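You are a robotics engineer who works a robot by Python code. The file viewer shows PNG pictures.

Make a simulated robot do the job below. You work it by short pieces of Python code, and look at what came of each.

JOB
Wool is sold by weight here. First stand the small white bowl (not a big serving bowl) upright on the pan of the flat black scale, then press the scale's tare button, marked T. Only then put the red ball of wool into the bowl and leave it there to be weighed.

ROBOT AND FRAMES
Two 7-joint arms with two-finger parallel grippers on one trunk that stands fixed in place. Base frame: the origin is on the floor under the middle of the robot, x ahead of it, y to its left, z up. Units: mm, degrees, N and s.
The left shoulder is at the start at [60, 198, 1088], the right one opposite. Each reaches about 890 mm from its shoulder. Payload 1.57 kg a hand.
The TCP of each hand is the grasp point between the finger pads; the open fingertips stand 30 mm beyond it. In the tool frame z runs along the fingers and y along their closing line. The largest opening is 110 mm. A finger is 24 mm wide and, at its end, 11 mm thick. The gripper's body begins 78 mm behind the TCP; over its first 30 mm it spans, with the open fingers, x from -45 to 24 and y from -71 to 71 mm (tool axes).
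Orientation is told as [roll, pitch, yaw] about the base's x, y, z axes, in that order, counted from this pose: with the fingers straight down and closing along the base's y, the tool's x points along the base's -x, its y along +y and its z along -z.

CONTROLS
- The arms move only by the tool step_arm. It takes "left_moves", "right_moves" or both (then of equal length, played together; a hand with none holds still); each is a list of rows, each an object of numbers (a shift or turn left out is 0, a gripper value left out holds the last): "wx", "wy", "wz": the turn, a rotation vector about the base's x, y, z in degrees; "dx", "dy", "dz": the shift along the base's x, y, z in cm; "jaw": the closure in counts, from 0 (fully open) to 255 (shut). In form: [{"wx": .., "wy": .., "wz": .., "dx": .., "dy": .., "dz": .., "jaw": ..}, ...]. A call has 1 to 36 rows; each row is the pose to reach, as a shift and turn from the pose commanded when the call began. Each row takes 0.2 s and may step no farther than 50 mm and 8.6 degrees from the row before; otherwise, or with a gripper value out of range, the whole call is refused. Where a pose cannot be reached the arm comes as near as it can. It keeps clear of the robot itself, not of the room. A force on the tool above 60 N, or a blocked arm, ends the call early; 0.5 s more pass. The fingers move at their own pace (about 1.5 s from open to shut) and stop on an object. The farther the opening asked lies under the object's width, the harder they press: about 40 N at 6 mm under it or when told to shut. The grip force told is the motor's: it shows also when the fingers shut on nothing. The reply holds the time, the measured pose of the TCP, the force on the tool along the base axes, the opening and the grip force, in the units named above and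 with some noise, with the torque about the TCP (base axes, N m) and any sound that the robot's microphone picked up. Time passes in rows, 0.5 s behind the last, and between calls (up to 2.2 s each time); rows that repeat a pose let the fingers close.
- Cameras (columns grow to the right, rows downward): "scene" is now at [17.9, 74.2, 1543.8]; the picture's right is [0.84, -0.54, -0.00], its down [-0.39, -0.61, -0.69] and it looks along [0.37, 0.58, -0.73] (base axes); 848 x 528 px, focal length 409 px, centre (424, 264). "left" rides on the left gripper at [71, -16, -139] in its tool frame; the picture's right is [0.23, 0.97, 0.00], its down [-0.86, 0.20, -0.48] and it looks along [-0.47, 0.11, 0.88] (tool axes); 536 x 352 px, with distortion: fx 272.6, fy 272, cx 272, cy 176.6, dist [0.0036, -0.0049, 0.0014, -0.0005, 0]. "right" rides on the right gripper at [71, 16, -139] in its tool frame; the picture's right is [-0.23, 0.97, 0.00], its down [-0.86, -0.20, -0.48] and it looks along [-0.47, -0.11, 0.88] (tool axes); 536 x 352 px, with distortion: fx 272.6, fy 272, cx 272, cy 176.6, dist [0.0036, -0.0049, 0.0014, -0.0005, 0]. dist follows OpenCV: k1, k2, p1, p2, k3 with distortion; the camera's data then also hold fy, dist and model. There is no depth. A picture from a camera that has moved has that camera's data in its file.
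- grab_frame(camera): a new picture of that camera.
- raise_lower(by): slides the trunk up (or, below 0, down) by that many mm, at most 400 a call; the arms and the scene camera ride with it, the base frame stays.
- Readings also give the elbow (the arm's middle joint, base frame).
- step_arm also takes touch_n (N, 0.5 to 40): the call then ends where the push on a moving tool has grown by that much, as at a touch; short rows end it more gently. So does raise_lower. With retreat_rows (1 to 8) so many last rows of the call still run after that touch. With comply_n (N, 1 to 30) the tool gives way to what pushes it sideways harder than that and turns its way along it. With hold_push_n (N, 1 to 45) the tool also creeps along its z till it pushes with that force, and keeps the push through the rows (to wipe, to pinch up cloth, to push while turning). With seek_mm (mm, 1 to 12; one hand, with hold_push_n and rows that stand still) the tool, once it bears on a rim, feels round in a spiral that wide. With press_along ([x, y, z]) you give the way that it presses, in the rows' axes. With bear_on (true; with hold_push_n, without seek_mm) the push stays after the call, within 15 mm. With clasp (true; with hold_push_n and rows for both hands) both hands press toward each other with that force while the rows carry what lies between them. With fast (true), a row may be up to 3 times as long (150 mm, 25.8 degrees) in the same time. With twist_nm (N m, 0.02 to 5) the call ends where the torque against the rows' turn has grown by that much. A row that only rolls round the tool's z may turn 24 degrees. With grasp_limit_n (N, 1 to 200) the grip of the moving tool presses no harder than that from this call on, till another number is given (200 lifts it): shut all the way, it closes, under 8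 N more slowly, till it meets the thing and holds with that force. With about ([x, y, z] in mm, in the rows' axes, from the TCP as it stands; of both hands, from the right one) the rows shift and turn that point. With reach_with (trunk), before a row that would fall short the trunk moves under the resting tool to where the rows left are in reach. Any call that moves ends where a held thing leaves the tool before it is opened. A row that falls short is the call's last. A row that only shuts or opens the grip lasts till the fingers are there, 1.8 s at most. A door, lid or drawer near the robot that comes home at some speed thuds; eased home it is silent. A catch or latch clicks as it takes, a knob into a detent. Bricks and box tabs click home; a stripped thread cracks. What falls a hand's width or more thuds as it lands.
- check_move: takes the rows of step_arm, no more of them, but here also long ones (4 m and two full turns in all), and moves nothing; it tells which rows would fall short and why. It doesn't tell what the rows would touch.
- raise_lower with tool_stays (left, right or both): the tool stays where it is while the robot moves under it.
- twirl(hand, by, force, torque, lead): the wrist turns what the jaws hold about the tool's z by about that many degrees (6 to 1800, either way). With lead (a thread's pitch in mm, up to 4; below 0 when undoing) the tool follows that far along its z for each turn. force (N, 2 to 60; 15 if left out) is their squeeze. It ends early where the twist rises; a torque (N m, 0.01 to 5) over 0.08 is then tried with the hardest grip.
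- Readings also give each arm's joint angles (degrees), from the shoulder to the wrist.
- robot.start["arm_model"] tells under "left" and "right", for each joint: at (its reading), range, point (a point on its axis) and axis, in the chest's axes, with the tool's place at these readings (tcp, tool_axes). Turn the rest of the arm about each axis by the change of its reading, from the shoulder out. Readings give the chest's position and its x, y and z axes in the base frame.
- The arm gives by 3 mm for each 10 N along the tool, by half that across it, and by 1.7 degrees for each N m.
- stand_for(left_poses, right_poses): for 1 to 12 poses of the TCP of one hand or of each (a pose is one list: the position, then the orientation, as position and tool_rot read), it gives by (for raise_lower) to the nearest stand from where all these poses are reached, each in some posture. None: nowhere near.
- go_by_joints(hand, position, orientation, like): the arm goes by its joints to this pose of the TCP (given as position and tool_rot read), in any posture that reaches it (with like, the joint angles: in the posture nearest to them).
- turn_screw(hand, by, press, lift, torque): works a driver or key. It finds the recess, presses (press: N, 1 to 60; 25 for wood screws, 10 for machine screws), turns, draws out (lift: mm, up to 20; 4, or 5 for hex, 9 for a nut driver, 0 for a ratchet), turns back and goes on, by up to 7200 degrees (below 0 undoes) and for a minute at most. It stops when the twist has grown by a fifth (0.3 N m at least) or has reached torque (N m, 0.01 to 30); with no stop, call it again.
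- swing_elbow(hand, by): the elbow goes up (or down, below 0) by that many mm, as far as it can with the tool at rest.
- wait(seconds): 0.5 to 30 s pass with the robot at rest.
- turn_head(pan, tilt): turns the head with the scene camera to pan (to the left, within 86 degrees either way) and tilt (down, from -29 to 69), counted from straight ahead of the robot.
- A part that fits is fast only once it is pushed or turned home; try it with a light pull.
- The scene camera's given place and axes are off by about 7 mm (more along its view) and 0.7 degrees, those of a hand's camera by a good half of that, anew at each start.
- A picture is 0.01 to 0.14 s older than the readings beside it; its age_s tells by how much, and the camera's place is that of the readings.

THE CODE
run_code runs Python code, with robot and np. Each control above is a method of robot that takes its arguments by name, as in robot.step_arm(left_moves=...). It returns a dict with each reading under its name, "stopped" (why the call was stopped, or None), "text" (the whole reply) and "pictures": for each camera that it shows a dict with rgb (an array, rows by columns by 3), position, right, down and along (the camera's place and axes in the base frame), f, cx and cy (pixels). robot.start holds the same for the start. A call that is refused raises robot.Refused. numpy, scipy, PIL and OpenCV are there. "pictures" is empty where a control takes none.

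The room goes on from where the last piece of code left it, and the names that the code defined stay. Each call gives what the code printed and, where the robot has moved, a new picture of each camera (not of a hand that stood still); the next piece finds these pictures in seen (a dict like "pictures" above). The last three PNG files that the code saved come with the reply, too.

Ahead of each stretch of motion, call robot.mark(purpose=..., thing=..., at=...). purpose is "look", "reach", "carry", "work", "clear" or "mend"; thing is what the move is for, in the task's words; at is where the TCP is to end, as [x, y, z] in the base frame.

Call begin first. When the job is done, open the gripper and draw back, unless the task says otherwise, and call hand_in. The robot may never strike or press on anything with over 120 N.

Request:
begin()

```text
The code runs in /workdir/runs/start0.
time_s: 0.0
left_position: [188.2, 578.9, 1127.3]
left_tool_rot: [0.0, 0.1, -0.1]
left_ft_force: [-0.5, 0.5, 0.4]
left_wrist_torque: [0.02, -0.02, -0.02]
left_opening: 109.8
left_grip_force: 0.1
left_joint angles: [74.1, -13.8, 7.8, 94.5, -6.2, 80.8, -66.3]
left_elbow: [53.8, 267.5, 1392.5]
right_position: [462.5, 18.6, 1092.9]
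right_tool_rot: [-0.1, 0.0, 0.0]
right_ft_force: [0.3, -0.1, -0.3]
right_wrist_torque: [0.04, -0.02, 0.0]
right_opening: 110.1
right_grip_force: 0.0
right_joint angles: [-51.8, 28.3, -21.8, 86.3, -7.0, 77.8, 33.6]
right_elbow: [179.2, -163.6, 1371.3]
trunk travel left (down, up): [-536.0, 54.0]
chest position: [2.1, 1.0, 1087.3]
chest axes: [[1.0, -0.0001, -0.0009], [0.0001, 1.0, -0.0012], [0.0009, 0.0012, 1.0]]
head pan, tilt: [57.4, 46.4]
at 0 s; pictures: scene, right, left
```

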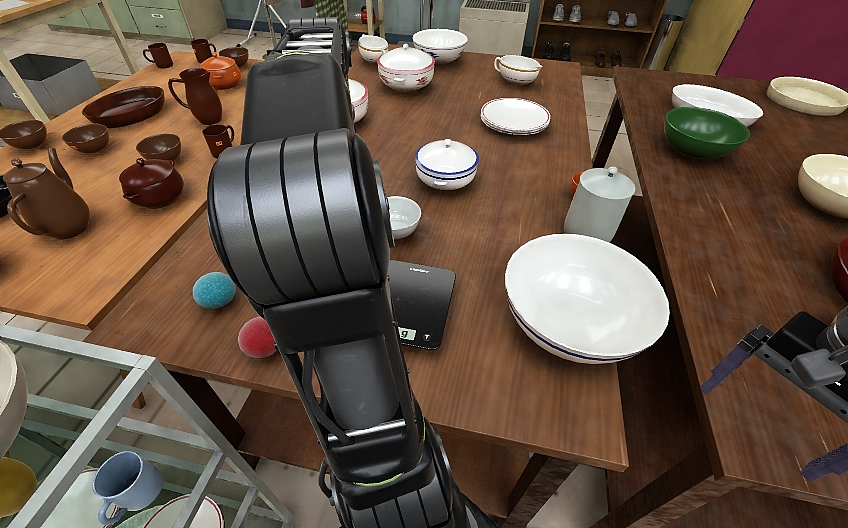

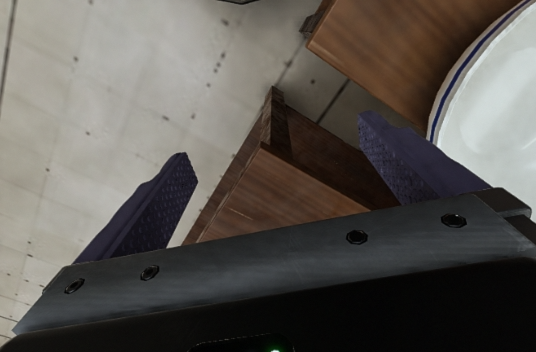

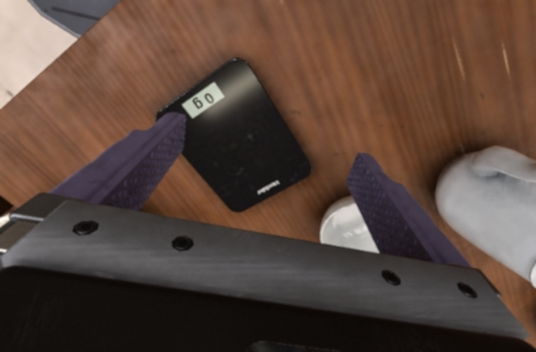

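```python
from PIL import Image
import cv2
print(robot.start.keys())
P=robot.start['pictures']
for k,p in P.items():
    print(k,{a:b for a,b in p.items() if a!='rgb'})
def save(p,name,box=None,s=2):
    im=Image.fromarray(np.asarray(p['rgb']).astype(np.uint8))
    if box: im=im.crop(box)
    im=im.resize((int(im.width*s),int(im.height*s)),Image.BICUBIC); im.save(name)
save(P['scene'],'a.png',(170,120,570,400),4)
save(P['left'],'b.png',None,3)
print(robot.start['arm_model'])
```

```text
dict_keys(['stopped', 'text', 'time_s', 'left_position', 'left_tool_rot', 'left_ft_force', 'left_wrist_torque', 'left_opening', 'left_grip_force', 'left_joint angles', 'left_elbow', 'right_position', 'right_tool_rot', 'right_ft_force', 'right_wrist_torque', 'right_opening', 'right_grip_force', 'right_joint angles', 'right_elbow', 'trunk travel left (down, up)', 'chest position', 'chest axes', 'head pan, tilt', 'pictures', 'arm_model'])
scene {'position': array([  17.9,   74.2, 1543.8]), 'right': array([ 8.420e-01, -5.394e-01, -1.000e-04]), 'down': array([-0.3913, -0.6108, -0.6883]), 'along': array([ 0.3712,  0.5796, -0.7254]), 'f': 409.1, 'cx': 424.0, 'cy': 264.0, 'age_s': 0.038}
right {'position': array([ 391.3,   35.8, 1232.2]), 'right': array([ 0.2253,  0.9743, -0.0012]), 'down': array([ 0.8554, -0.1972,  0.4789]), 'along': array([ 0.4664, -0.1089, -0.8779]), 'f': 272.6, 'cx': 272.0, 'cy': 176.6, 'fy': 272.0, 'dist': array([ 0.0036, -0.0049,  0.0014, -0.0005,  0.    ]), 'model': 'radial', 'age_s': 0.03}
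left {'position': array([ 115.6,  562.7, 1266.3]), 'right': array([-0.226 ,  0.9742, -0.0011]), 'down': array([0.8556, 0.199 , 0.4779]), 'along': array([ 0.4658,  0.107 , -0.8784]), 'f': 272.6, 'cx': 272.0, 'cy': 176.6, 'fy': 272.0, 'dist': array([ 0.0036, -0.0049,  0.0014, -0.0005,  0.    ]), 'model': 'radial', 'age_s': 0.039}
{'left': {'at': [74.1, -13.83, 7.76, 94.49, -6.18, 80.78, -66.26], 'range': [[-129.0, 129.0], [-84.0, 118.0], [-147.0, 147.0], [2.0, 147.0], [-164.0, 164.0], [-81.0, 81.0], [-172.0, 172.0]], 'point': [[59.2, 142.3, -150.1], [59.1, 197.1, 0.5], [52.9, 207.8, 92.1], [52.8, 265.8, 302.9], [94.2, 369.5, 321.3], [184.7, 575.4, 285.4], [184.8, 575.5, 215.4]], 'axis': [[-0.0008, 0.3418, 0.9398], [-0.9617, 0.2575, -0.0945], [0.0664, -0.1158, -0.9911], [-0.9169, 0.3847, -0.1063], [-0.3975, -0.9039, 0.158], [-0.9154, 0.4026, -0.0001], [-0.001, -0.002, 1.0]], 'slides': [False, False, False, False, False, False, False], 'tcp': [185.0, 575.9, 42.4], 'tool_axes': [[-1.0, 0.0, -0.001], [0.0, 1.0, 0.002], [0.001, 0.002, -1.0]]}, 'right': {'at': [-51.82, 28.3, -21.8, 86.33, -7.03, 77.83, 33.55], 'range': [[-129.0, 129.0], [-84.0, 118.0], [-147.0, 147.0], [2.0, 147.0], [-164.0, 164.0], [-81.0, 81.0], [-172.0, 172.0]], 'point': [[59.2, -144.6, -150.4], [59.1, -199.7, 0.1], [86.1, -195.4, 88.3], [177.9, -165.8, 284.5], [273.9, -107.3, 297.1], [459.4, 16.0, 249.5], [459.5, 16.1, 179.5]], 'axis': [[0.0008, 0.344, -0.939], [-0.7862, 0.5804, 0.212], [0.2923, 0.0471, 0.9552], [-0.5279, 0.8408, 0.1201], [0.8146, 0.5412, -0.2089], [-0.5533, 0.833, 0.0004], [0.0015, 0.0015, -1.0]], 'slides': [False, False, False, False, False, False, False], 'tcp': [459.8, 16.4, 6.5], 'tool_axes': [[-1.0, -0.0008, -0.0015], [-0.0008, 1.0, 0.0015], [0.0015, 0.0015, -1.0]]}}
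at 0 s; pictures: a.png, b.png
```

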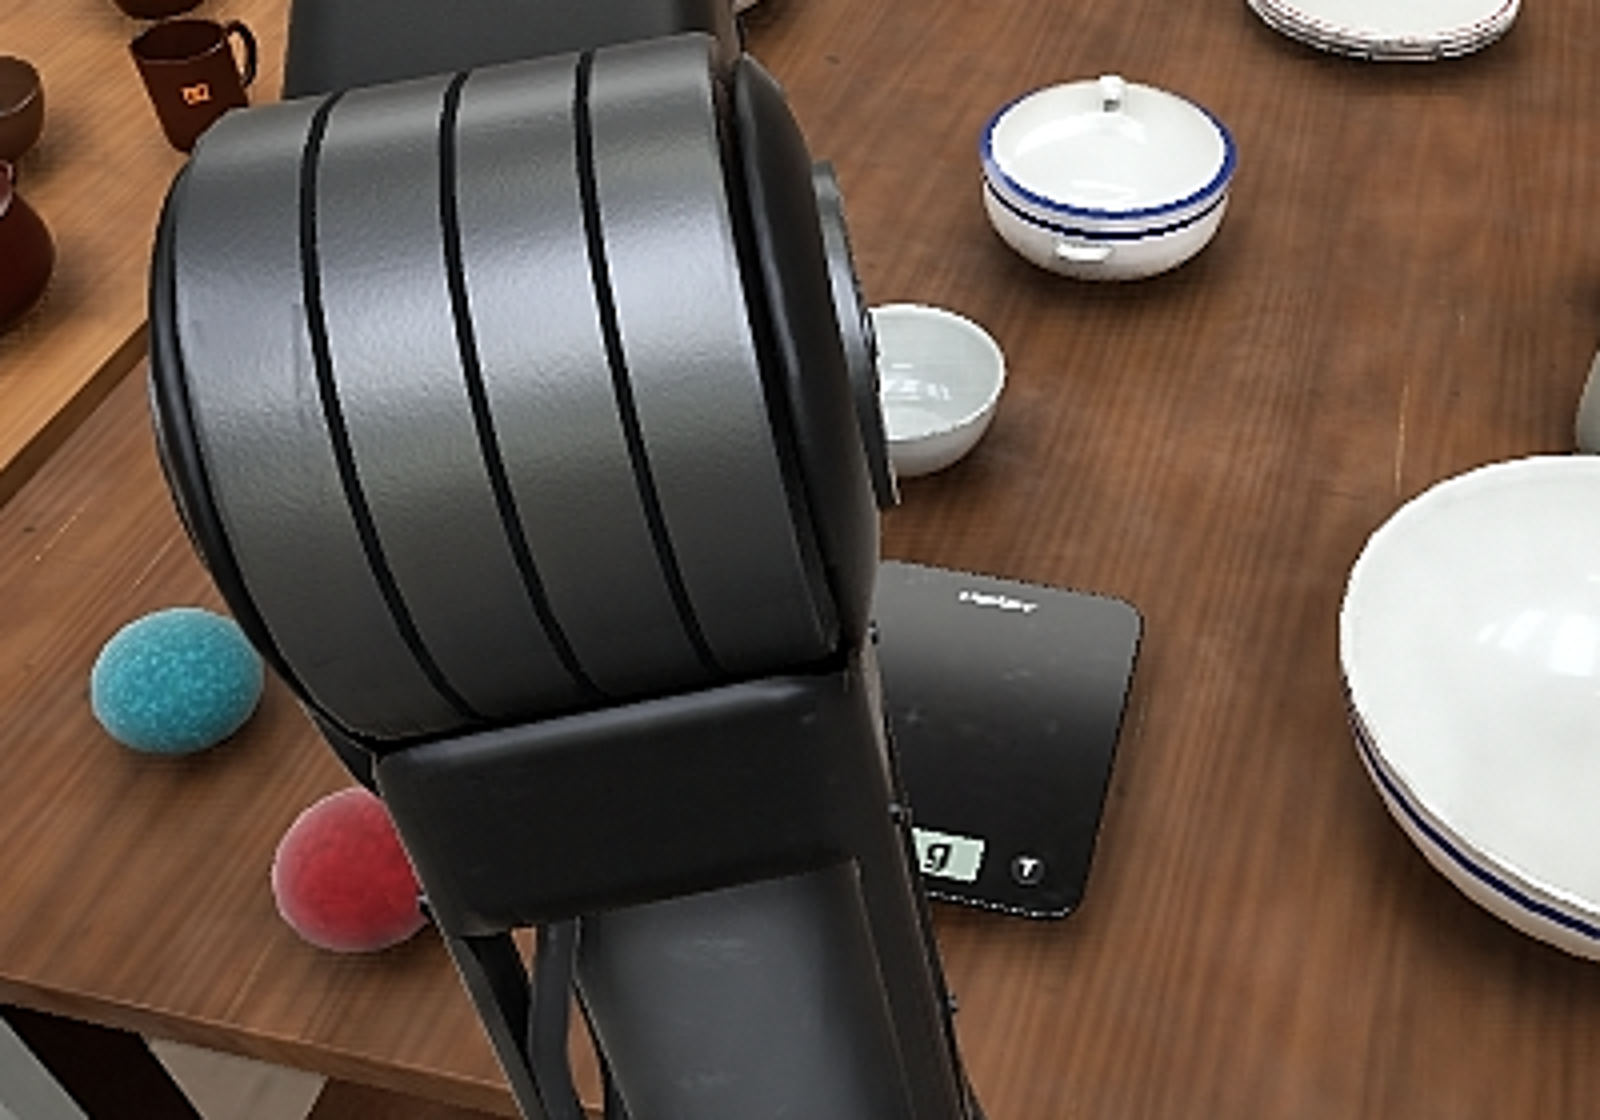

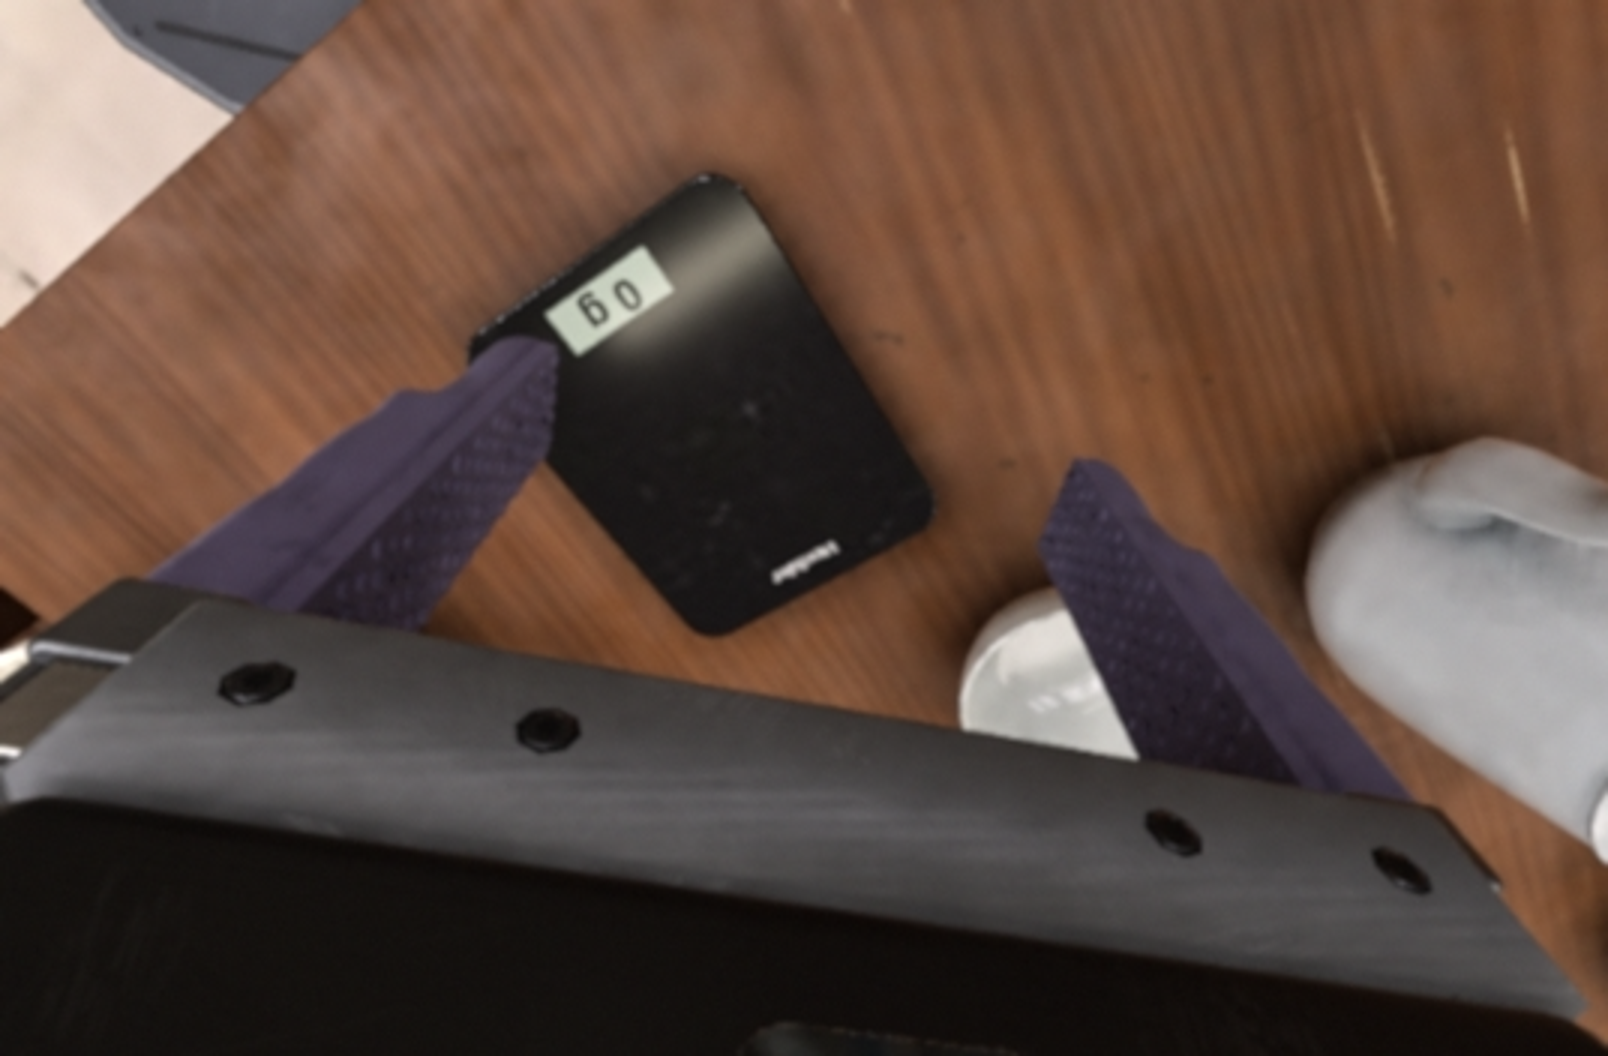

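```python
def ray(p,u,v):
    if 'dist' in p:
        K=np.array([[p['f'],0,p['cx']],[0,p['fy'],p['cy']],[0,0,1]])
        x,y=cv2.undistortPoints(np.array([[[u,v]]],float),K,np.array(p['dist'],float))[0,0]
    else:
        x,y=(u-p['cx'])/p['f'],(v-p['cy'])/p['f']
    d=np.array(p['along'])+x*np.array(p['right'])+y*np.array(p['down'])
    return np.array(p['position'],float),d/np.linalg.norm(d)
def onz(p,u,v,z):
    o,d=ray(p,u,v); return o+d*(z-o[2])/d[2]
def tri(*obs):
    A=np.zeros((3,3));b=np.zeros(3);rs=[]
    for p,u,v in obs:
        o,d=ray(p,u,v);M=np.eye(3)-np.outer(d,d);A+=M;b+=M@o;rs.append((o,M))
    X=np.linalg.solve(A,b)
    return X,[round(float(np.linalg.norm(M@(X-o))),1) for o,M in rs]
def proj(p,X):
    X=np.atleast_2d(X)-np.array(p['position'])
    c=np.stack([X@p['right'],X@p['down'],X@p['along']],1)
    if 'dist' in p:
        K=np.array([[p['f'],0,p['cx']],[0,p['fy'],p['cy']],[0,0,1]])
        return cv2.projectPoints(c,np.zeros(3),np.zeros(3),K,np.array(p['dist'],float))[0][:,0]
    return np.stack([p['cx']+p['f']*c[:,0]/c[:,2],p['cy']+p['f']*c[:,1]/c[:,2]],1)
np.set_printoptions(precision=1,suppress=True)
S0=P['scene'];L0=P['left'];R0=P['right']
sc=lambda u,v:(S0,170+u/4,120+v/4)
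lc=lambda u,v:(L0,u/3,v/3)
for n,a,b in [('logo',(998,602),(805,562)),('disp rf',(984,842),(578,356)),('disp rn',(977,881),(545,316)),('corner',(1136,607),(712,634)),('g',(936,855),(594,312))]:
    print(n,tri(sc(*a),lc(*b)))
print('table corner',tri((S0,628,466),(R0,307,45)))
print('table2 corner',tri((S0,718,478),(R0,262,143)))
save(S0,'a.png',None,2)
save(R0,'b.png',None,2)
```

```text
logo (array([350.9, 610.4, 859.6]), [2.2, 2.2])
disp rf (array([256.5, 473.1, 864.2]), [2.2, 2.2])
disp rn (array([240.9, 455.5, 864.2]), [1.4, 1.4])
corner (array([415.6, 566.7, 857.2]), [1.8, 1.8])
g (array([232.4, 478.8, 864.9]), [2.3, 2.3])
table corner (array([421.3,  78.6, 824.2]), [1.7, 1.7])
table2 corner (array([560.9, -18.8, 780.5]), [3.3, 3.3])
at 0 s; pictures: a.png, b.png
```

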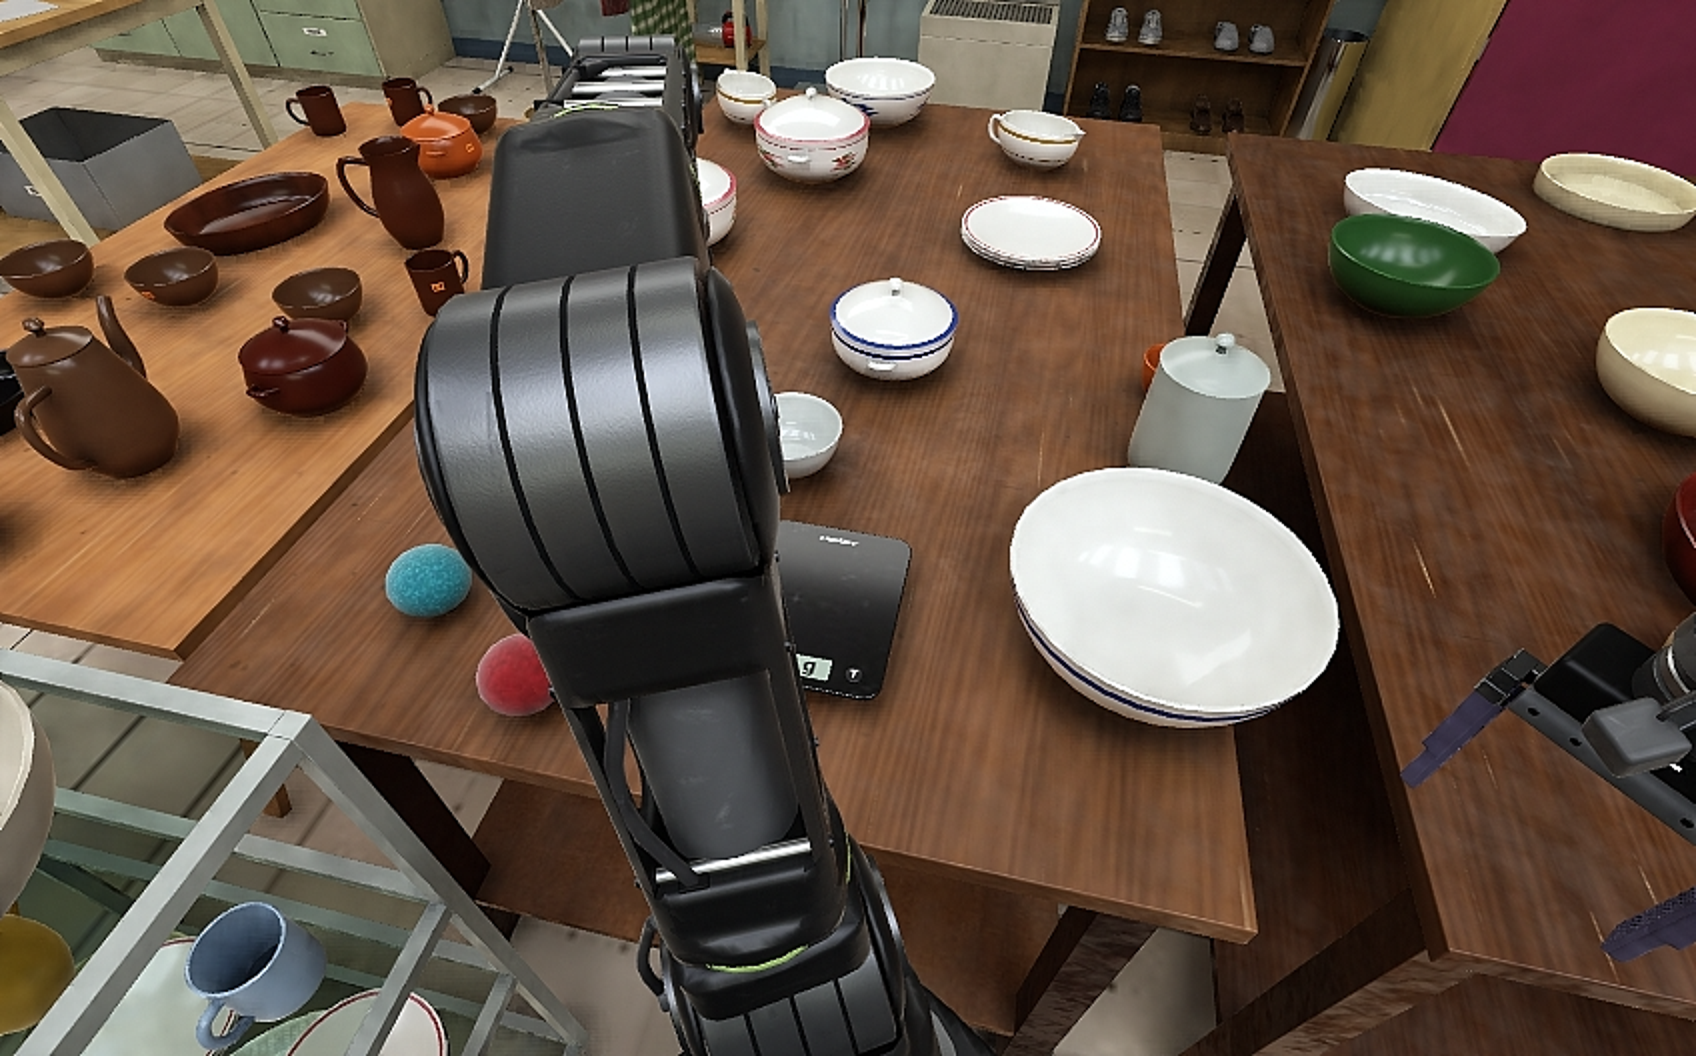

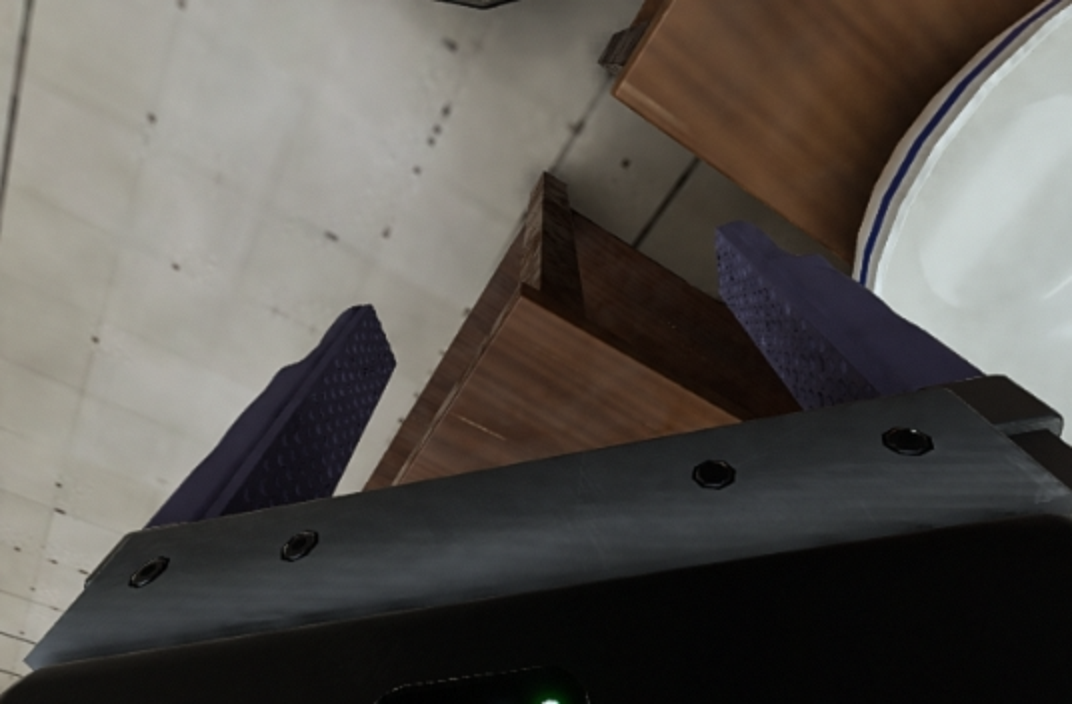

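```python
print('table edge', [onz(S0,u/2,v/2,835) for u,v in [(1256,932),(860,840),(600,785),(330,728),(170,682)]])
print('table edge L', [onz(L0,u/3,v/3,835) for u,v in [(0,328),(365,0)]])
print('scale corners L',[onz(L0,u/3,v/3,860) for u,v in [(722,162),(460,345),(705,648),(945,517)]])
print('T',onz(*sc(1027,868),862))
print('ball',onz(*sc(355,868),870), onz(*sc(272,875),870), onz(*sc(355,952),870))
print('blue ball',onz(*sc(177,680),870))
for z in (875,885,895,905):
    print(z,'bowl rim S',[onz(*sc(u,v),z)[:2] for u,v in [(880,308),(910,304),(970,322),(1005,372),(970,420),(900,444)]])
    print(z,'bowl rim L',[onz(*lc(u,v),z)[:2] for u,v in [(962,720),(972,675),(1005,632),(1060,608)]])
print('pot',[onz(*lc(u,v),850) for u,v in [(1308,580),(1400,460),(1340,670)]])
save(S0,'a.png',(375,185,435,250),16)
save(L0,'b.png',(300,130,536,300),6)
```

```text
table edge [array([415.7,  80.2, 835. ]), array([186. , 317.3, 835. ]), array([ 12.7, 489.2, 835. ]), array([-186.4,  686.4,  835. ]), array([-313.9,  830. ,  835. ])]
table edge L [array([322.7, 166.4, 835. ]), array([127.7, 359.5, 835. ])]
scale corners L [array([154.8, 527.5, 860. ]), array([268.1, 413.6, 860. ]), array([427.1, 564.5, 860. ]), array([306.7, 680.8, 860. ])]
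T [264.7 449.6 862. ]
ball [-12.9 621.1 870. ] [-47.9 638.8 870. ] [-27.  575.4 870. ]
blue ball [-56.9 790.3 870. ]
875 bowl rim S [array([416.7, 865. ]), array([435.7, 858. ]), array([459.3, 819.8]), array([451.1, 763.7]), array([408. , 736.1]), array([360.4, 740.2])]
875 bowl rim L [array([434.1, 729.5]), array([399. , 724.5]), array([364.4, 733.3]), array([341.2, 758.4])]
885 bowl rim S [array([410.7, 853.2]), array([429.5, 846.3]), array([452.7, 808.6]), array([444.7, 753.4]), array([402.2, 726.2]), array([355.3, 730.3])]
885 bowl rim L [array([426. , 725.3]), array([391.7, 720.3]), array([358. , 728.9]), array([335.4, 753.4])]
895 bowl rim S [array([404.8, 841.4]), array([423.2, 834.6]), array([446.1, 797.5]), array([438.2, 743.1]), array([396.3, 716.3]), array([350.2, 720.3])]
895 bowl rim L [array([417.9, 721. ]), array([384.5, 716.2]), array([351.7, 724.6]), array([329.7, 748.4])]
905 bowl rim S [array([398.8, 829.6]), array([417. , 822.9]), array([439.5, 786.3]), array([431.7, 732.8]), array([390.5, 706.4]), array([345.1, 710.4])]
905 bowl rim L [array([409.7, 716.7]), array([377.3, 712.1]), array([345.3, 720.2]), array([323.9, 743.4])]
pot [array([302.7, 908.2, 850. ]), array([219.8, 918.2, 850. ]), array([359.6, 962.2, 850. ])]
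at 0 s; pictures: a.png, b.png
```

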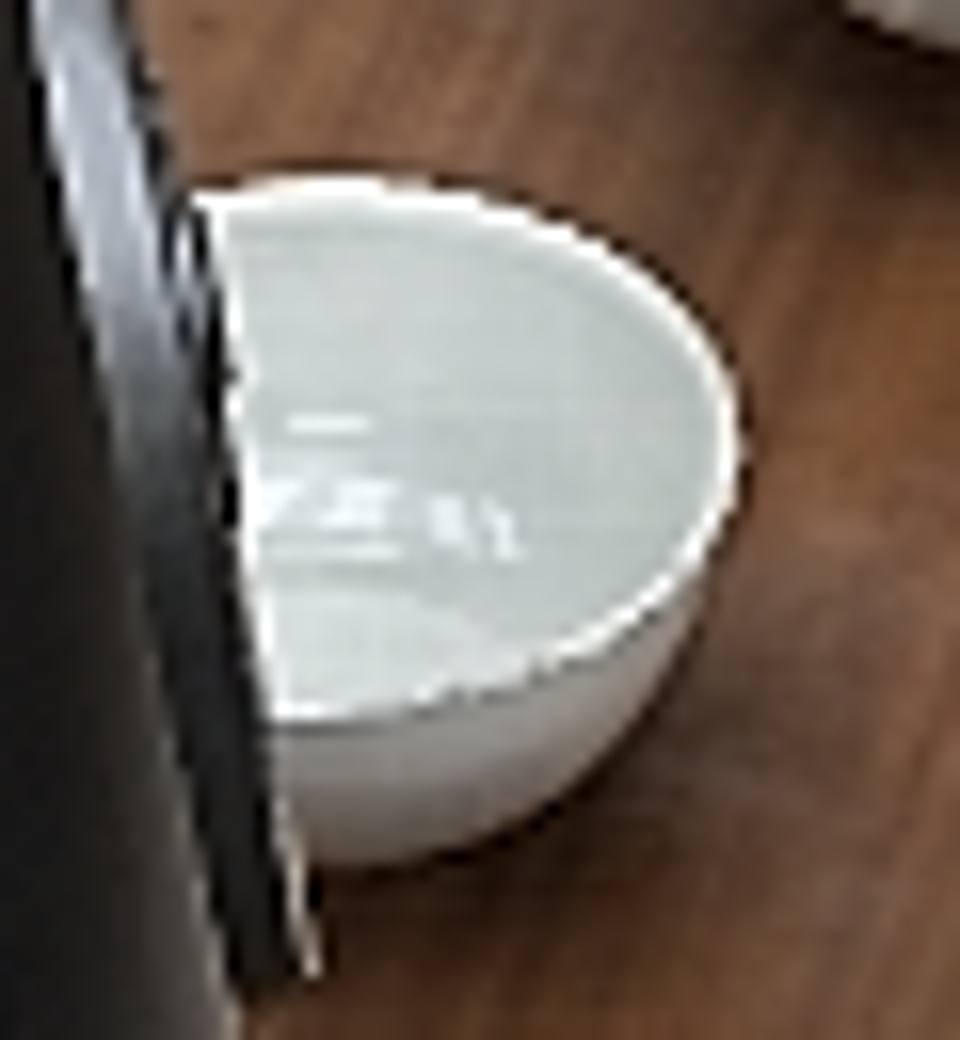

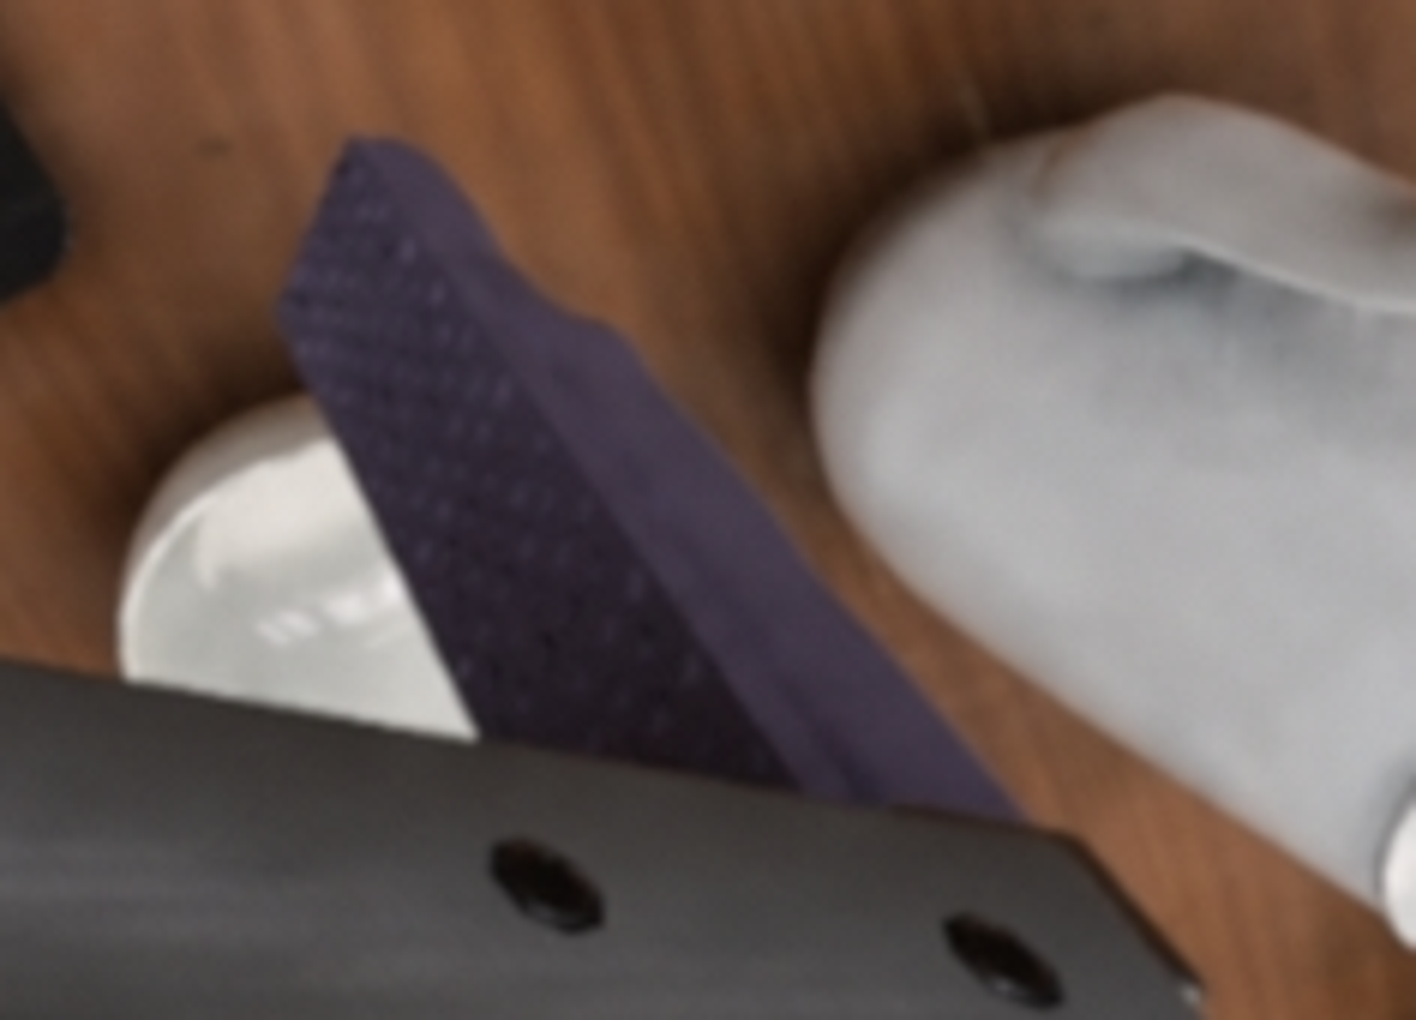

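```python
from scipy.optimize import least_squares
from scipy.spatial.transform import Rotation as Rot, Slerp
rimS=[(S0,375+u/16,185+v/16) for u,v in [(200,190),(340,172),(480,192),(600,240),(690,320),(742,440),(710,560),(620,640),(500,690),(380,718),(280,725)]]
rimL=[(L0,300+u/6,130+v/6) for u,v in [(125,675),(120,625),(140,565),(195,505),(260,462),(325,438)]]
def fitrim(obs,x0):
    f=lambda x:[np.linalg.norm(onz(p,u,v,x[2])[:2]-x[:2])-x[3] for p,u,v in obs]
    r=least_squares(f,x0); return r.x,r.fun
x,res=fitrim(rimS+rimL,[385,778,895,64]);print(x,res)
sil=[(S0,375+u/16,185+v/16) for u,v in [(700,600),(650,700),(560,790),(450,848),(350,865)]]+[(L0,300+u/6,130+v/6) for u,v in [(128,570),(165,480),(230,420),(305,392)]]
for d in range(0,65,5):
    print(d,np.array([np.linalg.norm(onz(p,u,v,x[2]-d)[:2]-x[:2]) for p,u,v in sil]))
R_0=np.diag([-1.,1,-1])
def Rof(rpy): return Rot.from_euler('xyz',rpy,degrees=True)
cmd={'p':np.array(robot.start['left_position'],float),'R':Rof([0,0,0])}
def row(p,R,jaw=None):
    d=(np.array(p)-cmd['p'])/10; w=(R*cmd['R'].inv()).as_rotvec(degrees=True)
    r=dict(dx=float(d[0]),dy=float(d[1]),dz=float(d[2]),wx=float(w[0]),wy=float(w[1]),wz=float(w[2]))
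    if jaw is not None: r['jaw']=int(round(jaw))
    return r
Rg=Rof([17,0,-15])
print(robot.check_move(left_moves=[row([362,695,985],Rg),row([369,719,897],Rg),row([369,719,960],Rg),row([288,502,960],Rg),row([288,502,920],Rg),row([282,480,990],Rg),row([265,450,940],Rof([0,0,-15])),row([265,450,890],Rof([0,0,-15])),row([265,450,1000],Rof([0,0,-15])),row([-13,621,1000],Rof([0,0,0])),row([-13,621,880],Rof([0,0,0]))])['text'])
```

```text
[386.1 779.4 895.5  65.2] [ 1.5  1.7 -0.1 -1.5 -2.9 -1.5  0.8  1.1  0.4  1.2  2.1  2.2  1.3 -0.1
 -2.4 -2.3 -1.5]
0 [69.5 79.6 89.7 96.4 97.8 67.8 75.3 79.8 80. ]
5 [66.4 75.2 84.6 91.1 92.4 65.9 72.1 76.3 76.5]
10 [63.6 71.  79.6 85.8 87.1 64.1 69.  72.7 73. ]
15 [61.2 67.  74.6 80.5 81.7 62.6 65.9 69.1 69.4]
20 [59.3 63.3 69.8 75.2 76.3 61.3 62.9 65.6 65.9]
25 [57.9 59.8 65.  69.9 70.9 60.3 60.  62.1 62.4]
30 [57.1 56.7 60.4 64.6 65.5 59.5 57.2 58.5 58.9]
35 [56.9 54.  55.9 59.4 60.2 59.1 54.6 55.  55.5]
40 [57.3 51.8 51.6 54.2 54.8 58.9 52.  51.5 52. ]
45 [58.2 50.2 47.6 49.  49.4 59.  49.7 48.  48.6]
50 [59.7 49.1 43.9 43.9 44.  59.4 47.5 44.5 45.1]
55 [61.7 48.6 40.6 38.9 38.7 60.1 45.5 41.  41.8]
60 [64.2 48.9 37.8 34.  33.3 61.1 43.8 37.6 38.4]
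every row is in reach
at 0 s; pictures: scene
```

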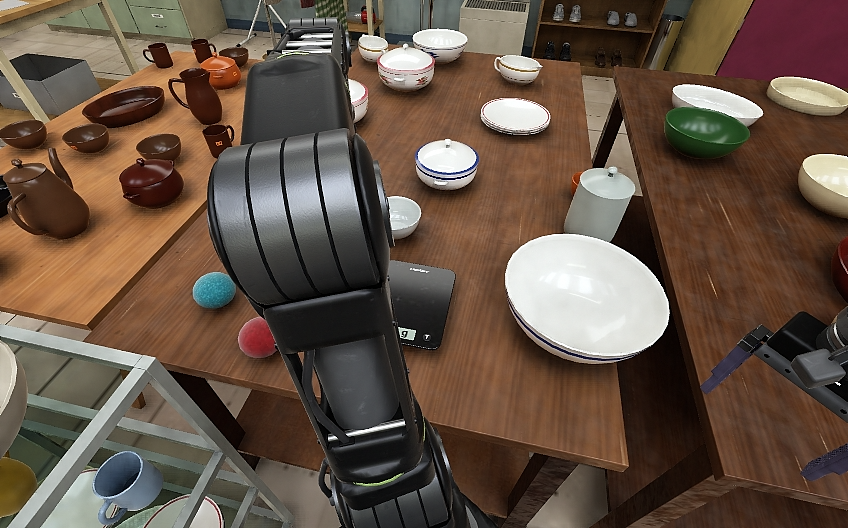

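```python
cmd['jaw']=0
def J(mm): return 255*(1-mm/110)
def path(pts,R=None,jaw=None,n=None,step=32,jaw_span=(0,1),rot_span=(0,1),smooth=True):
    """rows along a rounded polyline with eased speed"""
    pts=[cmd['p']]+[np.array(q,float) for q in pts]
    Q=np.array(pts)
    if smooth and len(Q)>2:
        for _ in range(4):
            N=[Q[0]]
            for i in range(len(Q)-1):
                a,b=Q[i],Q[i+1]
                if i>0: N.append(.75*a+.25*b)
                if i<len(Q)-2: N.append(.25*a+.75*b)
            N.append(Q[-1]);Q=np.array(N)
    s=np.r_[0,np.cumsum(np.linalg.norm(np.diff(Q,axis=0),axis=1))]
    R=cmd['R'] if R is None else R
    ang=np.degrees((R*cmd['R'].inv()).magnitude())
    if n is None: n=int(max(3,np.ceil(s[-1]*1.5/step),np.ceil(ang*1.5/7/(rot_span[1]-rot_span[0]))))
    sl=Slerp([0,1],Rot.concatenate([cmd['R'],R]))
    rows=[];ps=[]
    for i in range(1,n+1):
        t=i/n;e=t*t*(3-2*t)
        p=np.array([np.interp(e*s[-1],s,Q[:,k]) for k in range(3)])
        er=float(np.clip((e-rot_span[0])/(rot_span[1]-rot_span[0]),0,1))
        ej=float(np.clip((e-jaw_span[0])/(jaw_span[1]-jaw_span[0]),0,1))
        rows.append(row(p,sl(er),None if jaw is None else cmd['jaw']+(jaw-cmd['jaw'])*ej));ps.append(p)
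    return rows,dict(p=Q[-1].copy(),R=R,jaw=cmd['jaw'] if jaw is None else jaw),np.array(ps)
def show(r):
    print({k:r[k] for k in r if k.startswith('left') or k in('stopped','time_s','chest position') or 'sound' in k})
def go(pl,**kw):
    rows,end,_=pl
    r=robot.step_arm(left_moves=rows,**kw)
    cmd.update(end)
    if r['stopped']:
        cmd['p']=np.array(r['left_position'],float)
    show(r);return r
bc=x[:2].copy();bz=x[2];br=x[3]
Rg=Rof([14,0,-15]); tz=Rg.apply([0,0,-1]); e=np.array([np.sin(np.radians(15)),np.cos(np.radians(15)),0])
rimpt=np.r_[bc,bz]-63*e
pre=rimpt-tz*80
print(pre)
robot.mark(purpose='reach',thing='small white bowl',at=[float(v) for v in rimpt-tz*6])
r=go(path([[330,672,1075],pre],Rg,J(44),step=40))
```

```text
[364.8 699.8 973.1]
{'stopped': None, 'time_s': 3.5, 'left_position': [361.8, 696.9, 974.7], 'left_tool_rot': [13.9, 0.1, -14.9], 'left_ft_force': [0.3, 0.3, -0.5], 'left_wrist_torque': [0.03, 0.0, 0.0], 'left_opening': 42.9, 'left_grip_force': 0.0, 'left_joint angles': [62.8, 19.1, 13.6, 79.4, -26.9, 55.3, -56.4], 'left_elbow': [128.5, 405.5, 1308.5], "left joints allow a turn about the tool's z of": [120.0, -240.0], 'chest position': [2.2, 1.3, 1087.3]}
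at 4 s; pictures: scene, left
```

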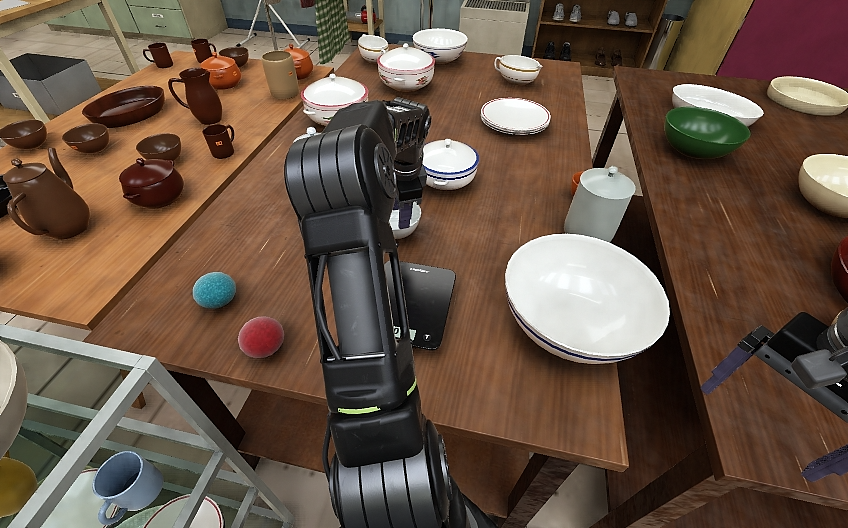

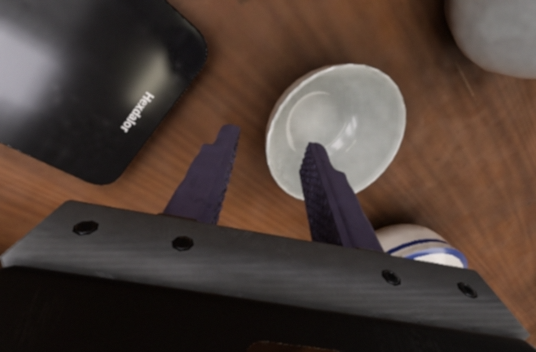

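```python
S1=seen['scene'];L1=seen['left']
g=robot.grab_frame(camera='left');print(g['text']);L1=g['pictures']['left']
def circ(c,z,rad,n=72):
    t=np.linspace(0,2*np.pi,n,endpoint=False);return np.c_[c[0]+rad*np.cos(t),c[1]+rad*np.sin(t),np.full(n,z)]
from PIL import ImageDraw
def over(p,name,pts,box=None,s=3):
    im=Image.fromarray(np.asarray(p['rgb']).astype(np.uint8))
    box=box or (0,0,im.width,im.height)
    im=im.crop(box);im=im.resize((im.width*s,im.height*s),Image.BICUBIC);d=ImageDraw.Draw(im)
    for u,v in proj(p,pts):
        u=(u-box[0])*s;v=(v-box[1])*s;d.ellipse([u-2,v-2,u+2,v+2],fill=(255,0,0))
    im.save(name)
over(L1,'a.png',circ(bc,bz,br),(240,40,430,220),6)
save(L1,'b.png',(0,0,240,200),6)
save(S1,'c.png',(180,250,470,380),5)
```

```text
taken
at 4 s; pictures: a.png, b.png, c.png
```

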